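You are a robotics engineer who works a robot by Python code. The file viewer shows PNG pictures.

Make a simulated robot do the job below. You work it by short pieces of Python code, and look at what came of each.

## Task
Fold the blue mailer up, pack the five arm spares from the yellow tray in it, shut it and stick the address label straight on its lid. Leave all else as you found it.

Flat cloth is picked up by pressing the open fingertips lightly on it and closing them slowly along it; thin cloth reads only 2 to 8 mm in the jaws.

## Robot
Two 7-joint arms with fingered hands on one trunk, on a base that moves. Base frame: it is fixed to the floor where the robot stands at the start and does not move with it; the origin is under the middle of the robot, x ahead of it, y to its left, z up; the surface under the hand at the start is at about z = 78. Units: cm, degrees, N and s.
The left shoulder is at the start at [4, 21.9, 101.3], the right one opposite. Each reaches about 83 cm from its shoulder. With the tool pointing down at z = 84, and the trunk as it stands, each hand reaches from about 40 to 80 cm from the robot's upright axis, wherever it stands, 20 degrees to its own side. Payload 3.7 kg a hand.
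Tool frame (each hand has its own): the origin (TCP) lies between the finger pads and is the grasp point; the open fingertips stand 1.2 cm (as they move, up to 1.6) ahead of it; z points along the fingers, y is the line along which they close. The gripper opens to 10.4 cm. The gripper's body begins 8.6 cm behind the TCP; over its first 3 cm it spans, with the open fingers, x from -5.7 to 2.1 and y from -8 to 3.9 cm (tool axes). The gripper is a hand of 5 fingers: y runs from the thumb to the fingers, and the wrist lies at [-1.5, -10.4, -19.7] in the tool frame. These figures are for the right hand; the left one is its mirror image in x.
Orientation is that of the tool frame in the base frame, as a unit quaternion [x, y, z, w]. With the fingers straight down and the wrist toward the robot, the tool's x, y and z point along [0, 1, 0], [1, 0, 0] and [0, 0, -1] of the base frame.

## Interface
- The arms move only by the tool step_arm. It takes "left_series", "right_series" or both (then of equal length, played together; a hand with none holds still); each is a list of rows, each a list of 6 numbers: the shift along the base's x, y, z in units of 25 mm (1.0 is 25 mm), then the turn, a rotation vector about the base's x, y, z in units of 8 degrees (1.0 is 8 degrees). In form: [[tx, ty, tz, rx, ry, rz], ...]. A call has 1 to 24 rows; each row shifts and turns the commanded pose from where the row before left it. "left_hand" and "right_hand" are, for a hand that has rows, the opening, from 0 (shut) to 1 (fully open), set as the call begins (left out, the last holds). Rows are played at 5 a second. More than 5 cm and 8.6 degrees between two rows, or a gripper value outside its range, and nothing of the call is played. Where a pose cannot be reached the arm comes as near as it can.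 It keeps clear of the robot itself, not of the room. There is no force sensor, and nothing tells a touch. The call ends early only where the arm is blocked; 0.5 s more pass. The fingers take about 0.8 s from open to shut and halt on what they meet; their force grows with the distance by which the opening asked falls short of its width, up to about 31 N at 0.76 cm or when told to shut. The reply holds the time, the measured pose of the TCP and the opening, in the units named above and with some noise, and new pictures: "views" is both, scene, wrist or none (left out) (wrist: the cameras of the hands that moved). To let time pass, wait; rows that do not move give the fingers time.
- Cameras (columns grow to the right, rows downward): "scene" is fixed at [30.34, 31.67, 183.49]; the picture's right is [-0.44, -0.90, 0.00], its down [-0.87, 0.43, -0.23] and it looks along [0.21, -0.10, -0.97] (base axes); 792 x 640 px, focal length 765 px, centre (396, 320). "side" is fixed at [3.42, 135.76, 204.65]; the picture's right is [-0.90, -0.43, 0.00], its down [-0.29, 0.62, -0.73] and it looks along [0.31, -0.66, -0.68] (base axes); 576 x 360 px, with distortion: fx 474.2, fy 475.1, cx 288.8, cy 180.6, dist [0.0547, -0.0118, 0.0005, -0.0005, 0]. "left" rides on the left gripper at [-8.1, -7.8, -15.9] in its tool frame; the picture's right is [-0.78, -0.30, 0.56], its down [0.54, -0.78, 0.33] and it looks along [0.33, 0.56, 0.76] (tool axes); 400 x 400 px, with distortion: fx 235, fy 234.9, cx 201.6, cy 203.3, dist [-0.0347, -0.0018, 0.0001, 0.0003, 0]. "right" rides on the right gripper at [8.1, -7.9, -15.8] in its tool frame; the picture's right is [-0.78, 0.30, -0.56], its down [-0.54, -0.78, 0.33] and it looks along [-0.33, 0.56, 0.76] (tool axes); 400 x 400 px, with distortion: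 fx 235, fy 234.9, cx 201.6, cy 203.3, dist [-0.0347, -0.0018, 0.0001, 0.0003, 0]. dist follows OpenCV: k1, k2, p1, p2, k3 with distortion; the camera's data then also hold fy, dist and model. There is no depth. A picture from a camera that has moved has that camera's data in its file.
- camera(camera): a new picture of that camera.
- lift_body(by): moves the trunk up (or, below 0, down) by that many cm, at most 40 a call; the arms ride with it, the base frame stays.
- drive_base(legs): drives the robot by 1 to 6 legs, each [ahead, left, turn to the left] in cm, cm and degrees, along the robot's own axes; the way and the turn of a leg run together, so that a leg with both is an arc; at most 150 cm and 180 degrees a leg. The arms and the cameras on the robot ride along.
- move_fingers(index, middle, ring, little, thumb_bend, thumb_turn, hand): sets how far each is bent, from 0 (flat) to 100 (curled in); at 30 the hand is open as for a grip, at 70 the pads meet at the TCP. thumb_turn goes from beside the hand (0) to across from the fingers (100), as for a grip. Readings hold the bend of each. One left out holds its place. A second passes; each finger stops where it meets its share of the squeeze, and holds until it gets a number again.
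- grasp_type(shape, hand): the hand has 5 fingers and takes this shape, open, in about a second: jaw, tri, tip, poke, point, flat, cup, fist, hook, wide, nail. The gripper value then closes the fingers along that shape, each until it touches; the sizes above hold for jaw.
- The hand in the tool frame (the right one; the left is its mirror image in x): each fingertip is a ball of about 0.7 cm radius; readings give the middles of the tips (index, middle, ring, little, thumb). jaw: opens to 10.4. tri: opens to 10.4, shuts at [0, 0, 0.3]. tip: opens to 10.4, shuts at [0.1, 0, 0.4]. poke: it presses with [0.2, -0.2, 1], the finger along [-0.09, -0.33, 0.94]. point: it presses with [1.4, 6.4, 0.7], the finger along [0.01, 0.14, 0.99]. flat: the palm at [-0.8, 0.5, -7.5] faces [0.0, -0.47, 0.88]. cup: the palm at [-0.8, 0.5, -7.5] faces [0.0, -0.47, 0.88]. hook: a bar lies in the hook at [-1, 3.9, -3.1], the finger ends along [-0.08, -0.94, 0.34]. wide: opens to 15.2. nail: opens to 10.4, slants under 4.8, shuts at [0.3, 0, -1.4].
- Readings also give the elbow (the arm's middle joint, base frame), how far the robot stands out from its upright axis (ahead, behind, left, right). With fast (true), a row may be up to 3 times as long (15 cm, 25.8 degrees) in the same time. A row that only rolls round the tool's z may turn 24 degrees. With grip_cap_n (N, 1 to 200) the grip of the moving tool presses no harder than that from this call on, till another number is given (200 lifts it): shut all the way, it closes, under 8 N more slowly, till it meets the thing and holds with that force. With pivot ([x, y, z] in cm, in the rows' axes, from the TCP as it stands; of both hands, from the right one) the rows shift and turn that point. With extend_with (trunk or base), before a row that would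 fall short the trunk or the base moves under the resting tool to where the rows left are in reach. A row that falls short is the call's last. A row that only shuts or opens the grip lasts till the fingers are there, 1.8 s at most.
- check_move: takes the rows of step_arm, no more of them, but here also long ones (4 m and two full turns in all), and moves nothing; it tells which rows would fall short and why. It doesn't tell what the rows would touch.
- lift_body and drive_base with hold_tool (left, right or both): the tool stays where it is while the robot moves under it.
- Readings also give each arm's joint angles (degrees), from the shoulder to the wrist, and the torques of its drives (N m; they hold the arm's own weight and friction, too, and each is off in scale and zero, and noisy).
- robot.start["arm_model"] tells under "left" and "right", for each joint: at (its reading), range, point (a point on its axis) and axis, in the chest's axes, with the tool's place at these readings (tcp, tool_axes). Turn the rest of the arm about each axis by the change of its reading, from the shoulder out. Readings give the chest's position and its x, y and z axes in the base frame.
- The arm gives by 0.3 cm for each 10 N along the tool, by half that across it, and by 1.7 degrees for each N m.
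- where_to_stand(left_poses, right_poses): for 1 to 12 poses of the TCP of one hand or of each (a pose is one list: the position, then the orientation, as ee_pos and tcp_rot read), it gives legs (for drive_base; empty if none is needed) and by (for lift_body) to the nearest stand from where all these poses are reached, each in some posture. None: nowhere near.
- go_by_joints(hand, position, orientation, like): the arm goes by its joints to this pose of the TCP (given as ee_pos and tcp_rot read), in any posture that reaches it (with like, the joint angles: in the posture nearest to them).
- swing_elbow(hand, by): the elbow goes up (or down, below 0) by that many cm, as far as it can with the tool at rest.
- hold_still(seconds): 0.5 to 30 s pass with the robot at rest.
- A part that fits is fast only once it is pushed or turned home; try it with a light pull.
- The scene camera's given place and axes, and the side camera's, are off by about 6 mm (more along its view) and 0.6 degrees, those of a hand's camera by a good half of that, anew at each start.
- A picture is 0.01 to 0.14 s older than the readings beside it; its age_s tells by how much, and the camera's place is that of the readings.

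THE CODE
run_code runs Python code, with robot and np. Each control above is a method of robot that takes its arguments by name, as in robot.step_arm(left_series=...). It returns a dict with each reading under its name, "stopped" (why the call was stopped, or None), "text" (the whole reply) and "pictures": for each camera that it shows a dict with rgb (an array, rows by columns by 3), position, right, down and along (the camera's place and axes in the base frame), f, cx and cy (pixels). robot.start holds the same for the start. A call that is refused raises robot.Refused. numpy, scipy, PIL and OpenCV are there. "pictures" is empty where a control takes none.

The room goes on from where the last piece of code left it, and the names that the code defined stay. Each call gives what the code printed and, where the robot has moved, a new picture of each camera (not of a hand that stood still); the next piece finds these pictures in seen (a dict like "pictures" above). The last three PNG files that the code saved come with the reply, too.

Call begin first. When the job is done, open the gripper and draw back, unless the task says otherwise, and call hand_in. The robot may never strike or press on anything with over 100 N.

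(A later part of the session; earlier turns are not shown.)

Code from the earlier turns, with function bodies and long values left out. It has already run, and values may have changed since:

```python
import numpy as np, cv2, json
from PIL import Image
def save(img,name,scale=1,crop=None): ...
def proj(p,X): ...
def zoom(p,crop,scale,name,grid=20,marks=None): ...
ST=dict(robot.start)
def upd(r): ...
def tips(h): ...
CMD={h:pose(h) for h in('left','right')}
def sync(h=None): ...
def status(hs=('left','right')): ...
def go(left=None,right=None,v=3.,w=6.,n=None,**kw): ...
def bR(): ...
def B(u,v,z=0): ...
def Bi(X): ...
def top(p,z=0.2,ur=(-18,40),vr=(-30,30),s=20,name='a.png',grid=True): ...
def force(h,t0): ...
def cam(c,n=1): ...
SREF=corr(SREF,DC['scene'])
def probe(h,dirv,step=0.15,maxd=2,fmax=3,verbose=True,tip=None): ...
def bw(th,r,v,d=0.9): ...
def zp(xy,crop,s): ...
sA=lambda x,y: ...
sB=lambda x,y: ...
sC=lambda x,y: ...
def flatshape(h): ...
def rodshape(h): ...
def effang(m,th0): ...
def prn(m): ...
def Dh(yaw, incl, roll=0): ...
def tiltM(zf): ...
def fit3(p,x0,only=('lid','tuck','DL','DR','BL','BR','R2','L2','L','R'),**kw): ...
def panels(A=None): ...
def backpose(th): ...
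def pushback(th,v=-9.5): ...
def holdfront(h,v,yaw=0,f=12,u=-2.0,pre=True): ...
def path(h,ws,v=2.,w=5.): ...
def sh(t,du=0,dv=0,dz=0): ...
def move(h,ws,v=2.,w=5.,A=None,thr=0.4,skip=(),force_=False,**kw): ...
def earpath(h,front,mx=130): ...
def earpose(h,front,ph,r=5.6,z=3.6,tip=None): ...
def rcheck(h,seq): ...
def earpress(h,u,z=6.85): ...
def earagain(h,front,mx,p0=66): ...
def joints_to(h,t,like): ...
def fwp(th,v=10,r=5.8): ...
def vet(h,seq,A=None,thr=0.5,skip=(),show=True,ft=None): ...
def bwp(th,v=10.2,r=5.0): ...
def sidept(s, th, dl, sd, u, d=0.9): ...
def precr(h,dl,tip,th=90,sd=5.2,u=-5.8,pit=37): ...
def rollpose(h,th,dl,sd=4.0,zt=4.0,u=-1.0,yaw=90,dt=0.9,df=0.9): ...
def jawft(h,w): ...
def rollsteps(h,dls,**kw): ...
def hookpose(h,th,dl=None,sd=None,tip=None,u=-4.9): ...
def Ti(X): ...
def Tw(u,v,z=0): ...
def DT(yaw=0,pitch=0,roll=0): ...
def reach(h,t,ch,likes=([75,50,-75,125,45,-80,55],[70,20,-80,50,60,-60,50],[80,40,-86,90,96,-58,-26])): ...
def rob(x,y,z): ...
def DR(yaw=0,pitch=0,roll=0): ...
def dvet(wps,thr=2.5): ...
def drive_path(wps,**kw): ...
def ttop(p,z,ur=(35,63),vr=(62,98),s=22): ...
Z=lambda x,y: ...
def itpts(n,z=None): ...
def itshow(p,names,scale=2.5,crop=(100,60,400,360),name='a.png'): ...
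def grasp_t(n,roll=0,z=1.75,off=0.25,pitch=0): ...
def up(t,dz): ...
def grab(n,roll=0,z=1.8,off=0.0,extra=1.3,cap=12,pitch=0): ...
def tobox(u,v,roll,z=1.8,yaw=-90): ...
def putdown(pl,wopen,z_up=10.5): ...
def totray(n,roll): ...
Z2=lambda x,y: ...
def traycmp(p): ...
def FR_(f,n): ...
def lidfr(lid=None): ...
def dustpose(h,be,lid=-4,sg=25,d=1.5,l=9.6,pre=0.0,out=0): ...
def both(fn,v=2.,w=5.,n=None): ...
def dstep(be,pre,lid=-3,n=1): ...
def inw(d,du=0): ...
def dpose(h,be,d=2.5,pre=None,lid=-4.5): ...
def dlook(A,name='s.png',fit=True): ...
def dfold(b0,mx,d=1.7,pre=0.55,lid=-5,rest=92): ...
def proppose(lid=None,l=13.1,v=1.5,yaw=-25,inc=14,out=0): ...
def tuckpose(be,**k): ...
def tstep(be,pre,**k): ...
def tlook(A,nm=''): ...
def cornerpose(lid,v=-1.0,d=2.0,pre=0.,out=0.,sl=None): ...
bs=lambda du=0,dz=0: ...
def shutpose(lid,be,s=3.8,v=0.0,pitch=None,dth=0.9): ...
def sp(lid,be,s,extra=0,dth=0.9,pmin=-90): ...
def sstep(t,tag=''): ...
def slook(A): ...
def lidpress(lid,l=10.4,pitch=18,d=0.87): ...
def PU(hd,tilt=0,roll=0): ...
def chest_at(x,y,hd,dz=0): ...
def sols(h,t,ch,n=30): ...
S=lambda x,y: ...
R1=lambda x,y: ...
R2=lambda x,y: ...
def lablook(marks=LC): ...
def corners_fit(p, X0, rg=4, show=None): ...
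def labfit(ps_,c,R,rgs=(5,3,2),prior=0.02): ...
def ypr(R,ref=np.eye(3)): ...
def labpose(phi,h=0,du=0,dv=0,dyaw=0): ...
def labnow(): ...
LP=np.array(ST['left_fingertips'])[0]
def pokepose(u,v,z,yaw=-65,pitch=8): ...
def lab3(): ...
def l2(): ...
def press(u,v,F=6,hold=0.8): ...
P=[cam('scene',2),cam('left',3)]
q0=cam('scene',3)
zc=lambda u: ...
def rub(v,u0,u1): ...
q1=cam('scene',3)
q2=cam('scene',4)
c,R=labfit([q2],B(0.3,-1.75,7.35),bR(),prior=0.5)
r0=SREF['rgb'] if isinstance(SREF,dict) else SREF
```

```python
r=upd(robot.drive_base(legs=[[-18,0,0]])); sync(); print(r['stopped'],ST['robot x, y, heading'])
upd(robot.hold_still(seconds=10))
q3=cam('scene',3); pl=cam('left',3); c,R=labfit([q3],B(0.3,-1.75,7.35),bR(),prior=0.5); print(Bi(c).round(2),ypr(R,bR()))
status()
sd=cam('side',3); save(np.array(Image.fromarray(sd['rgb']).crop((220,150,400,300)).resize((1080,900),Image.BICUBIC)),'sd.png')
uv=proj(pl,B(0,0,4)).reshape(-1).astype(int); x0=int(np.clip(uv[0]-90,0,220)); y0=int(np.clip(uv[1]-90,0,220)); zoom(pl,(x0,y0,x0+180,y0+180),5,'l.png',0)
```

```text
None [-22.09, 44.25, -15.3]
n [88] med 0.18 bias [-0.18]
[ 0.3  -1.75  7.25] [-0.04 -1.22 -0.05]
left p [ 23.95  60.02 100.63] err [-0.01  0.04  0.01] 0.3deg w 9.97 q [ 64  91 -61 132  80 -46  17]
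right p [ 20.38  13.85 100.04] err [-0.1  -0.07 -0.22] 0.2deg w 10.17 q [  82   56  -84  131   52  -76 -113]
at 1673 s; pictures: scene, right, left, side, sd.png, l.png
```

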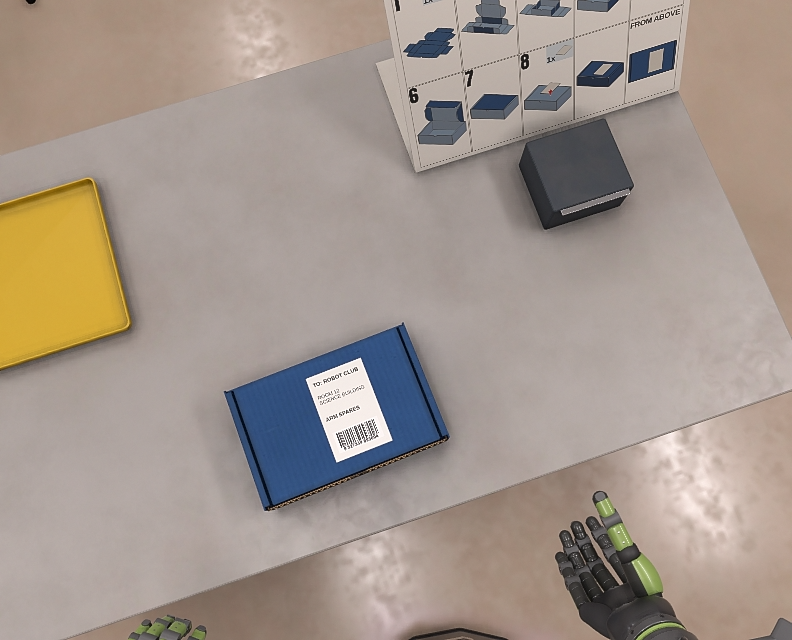

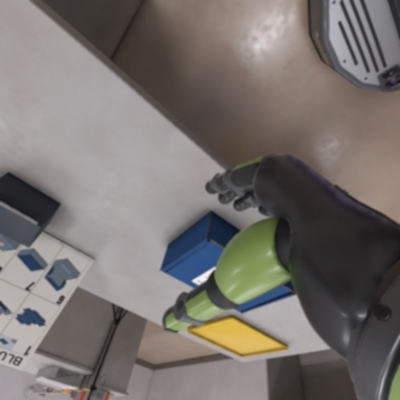

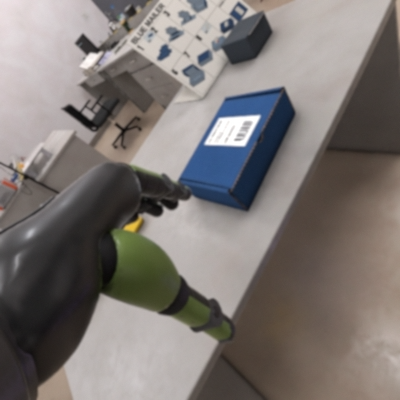

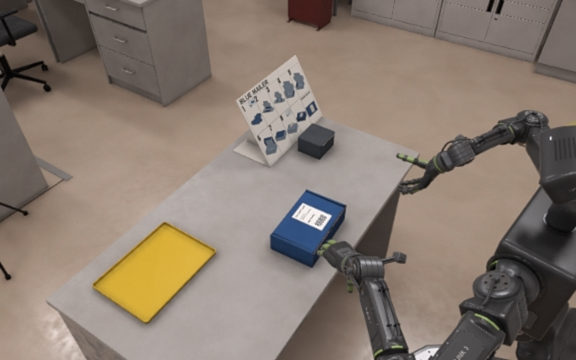

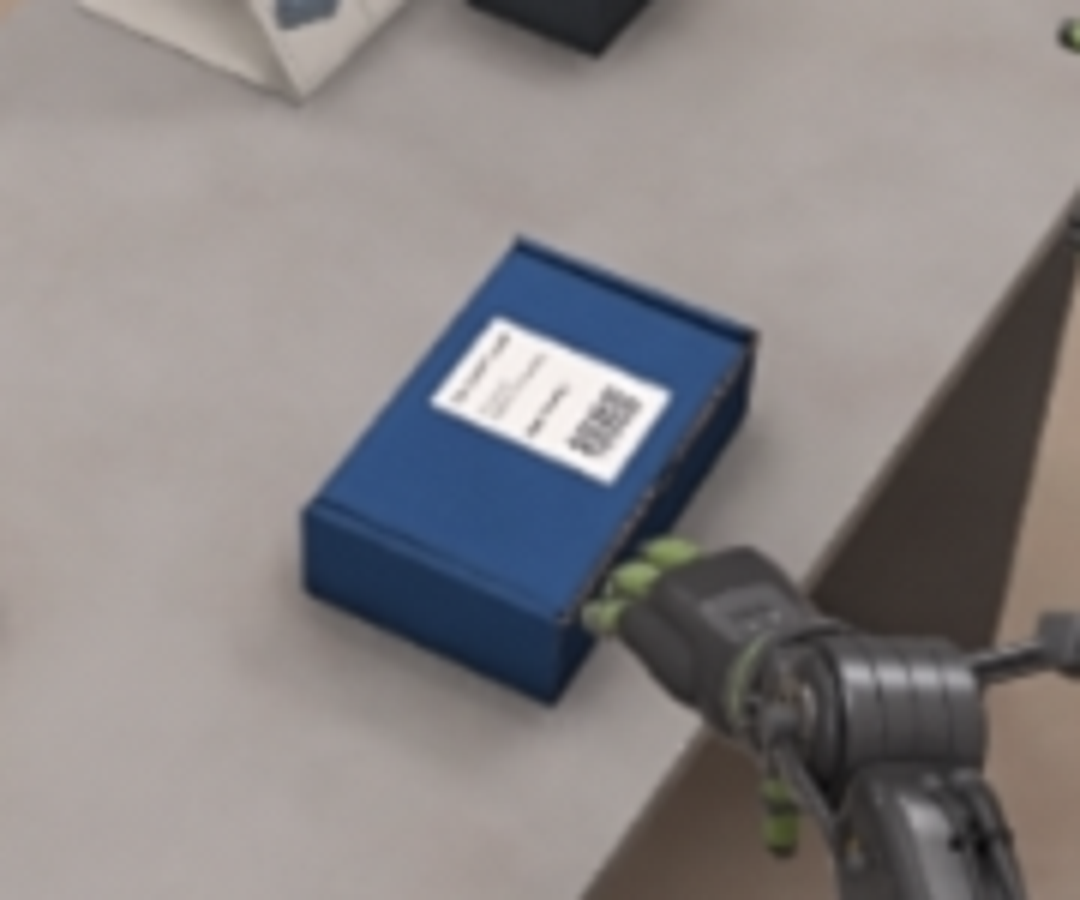

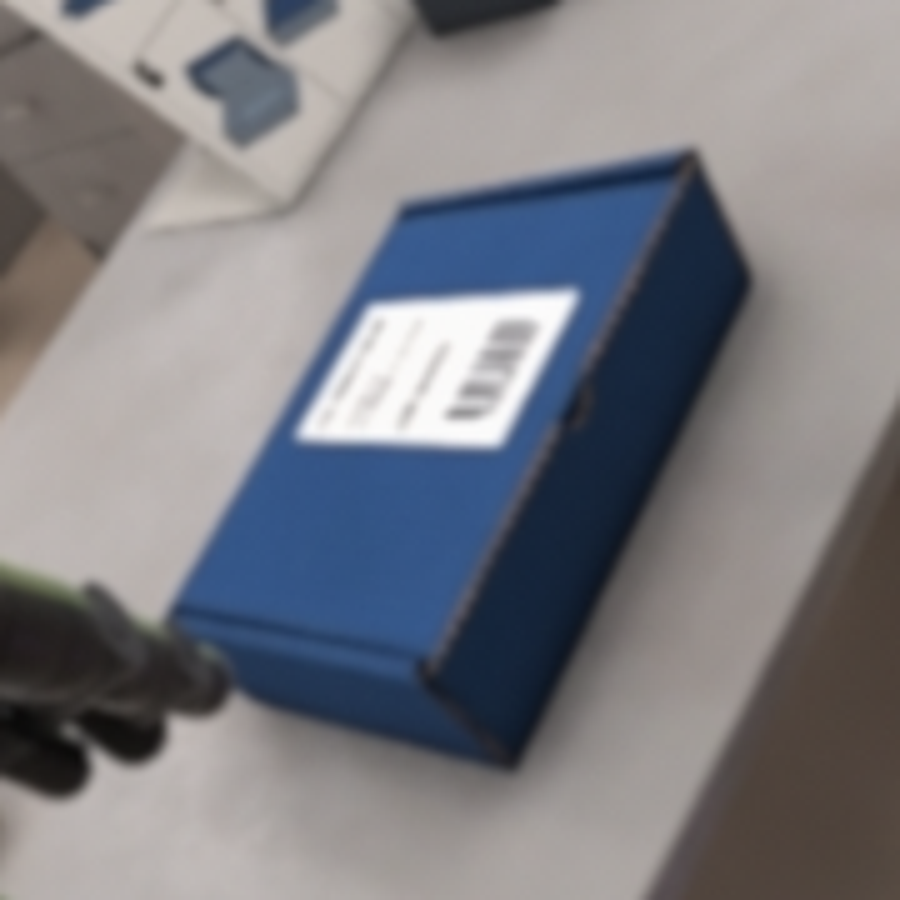

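Request:
hand_in()

```text
Handed in.
```

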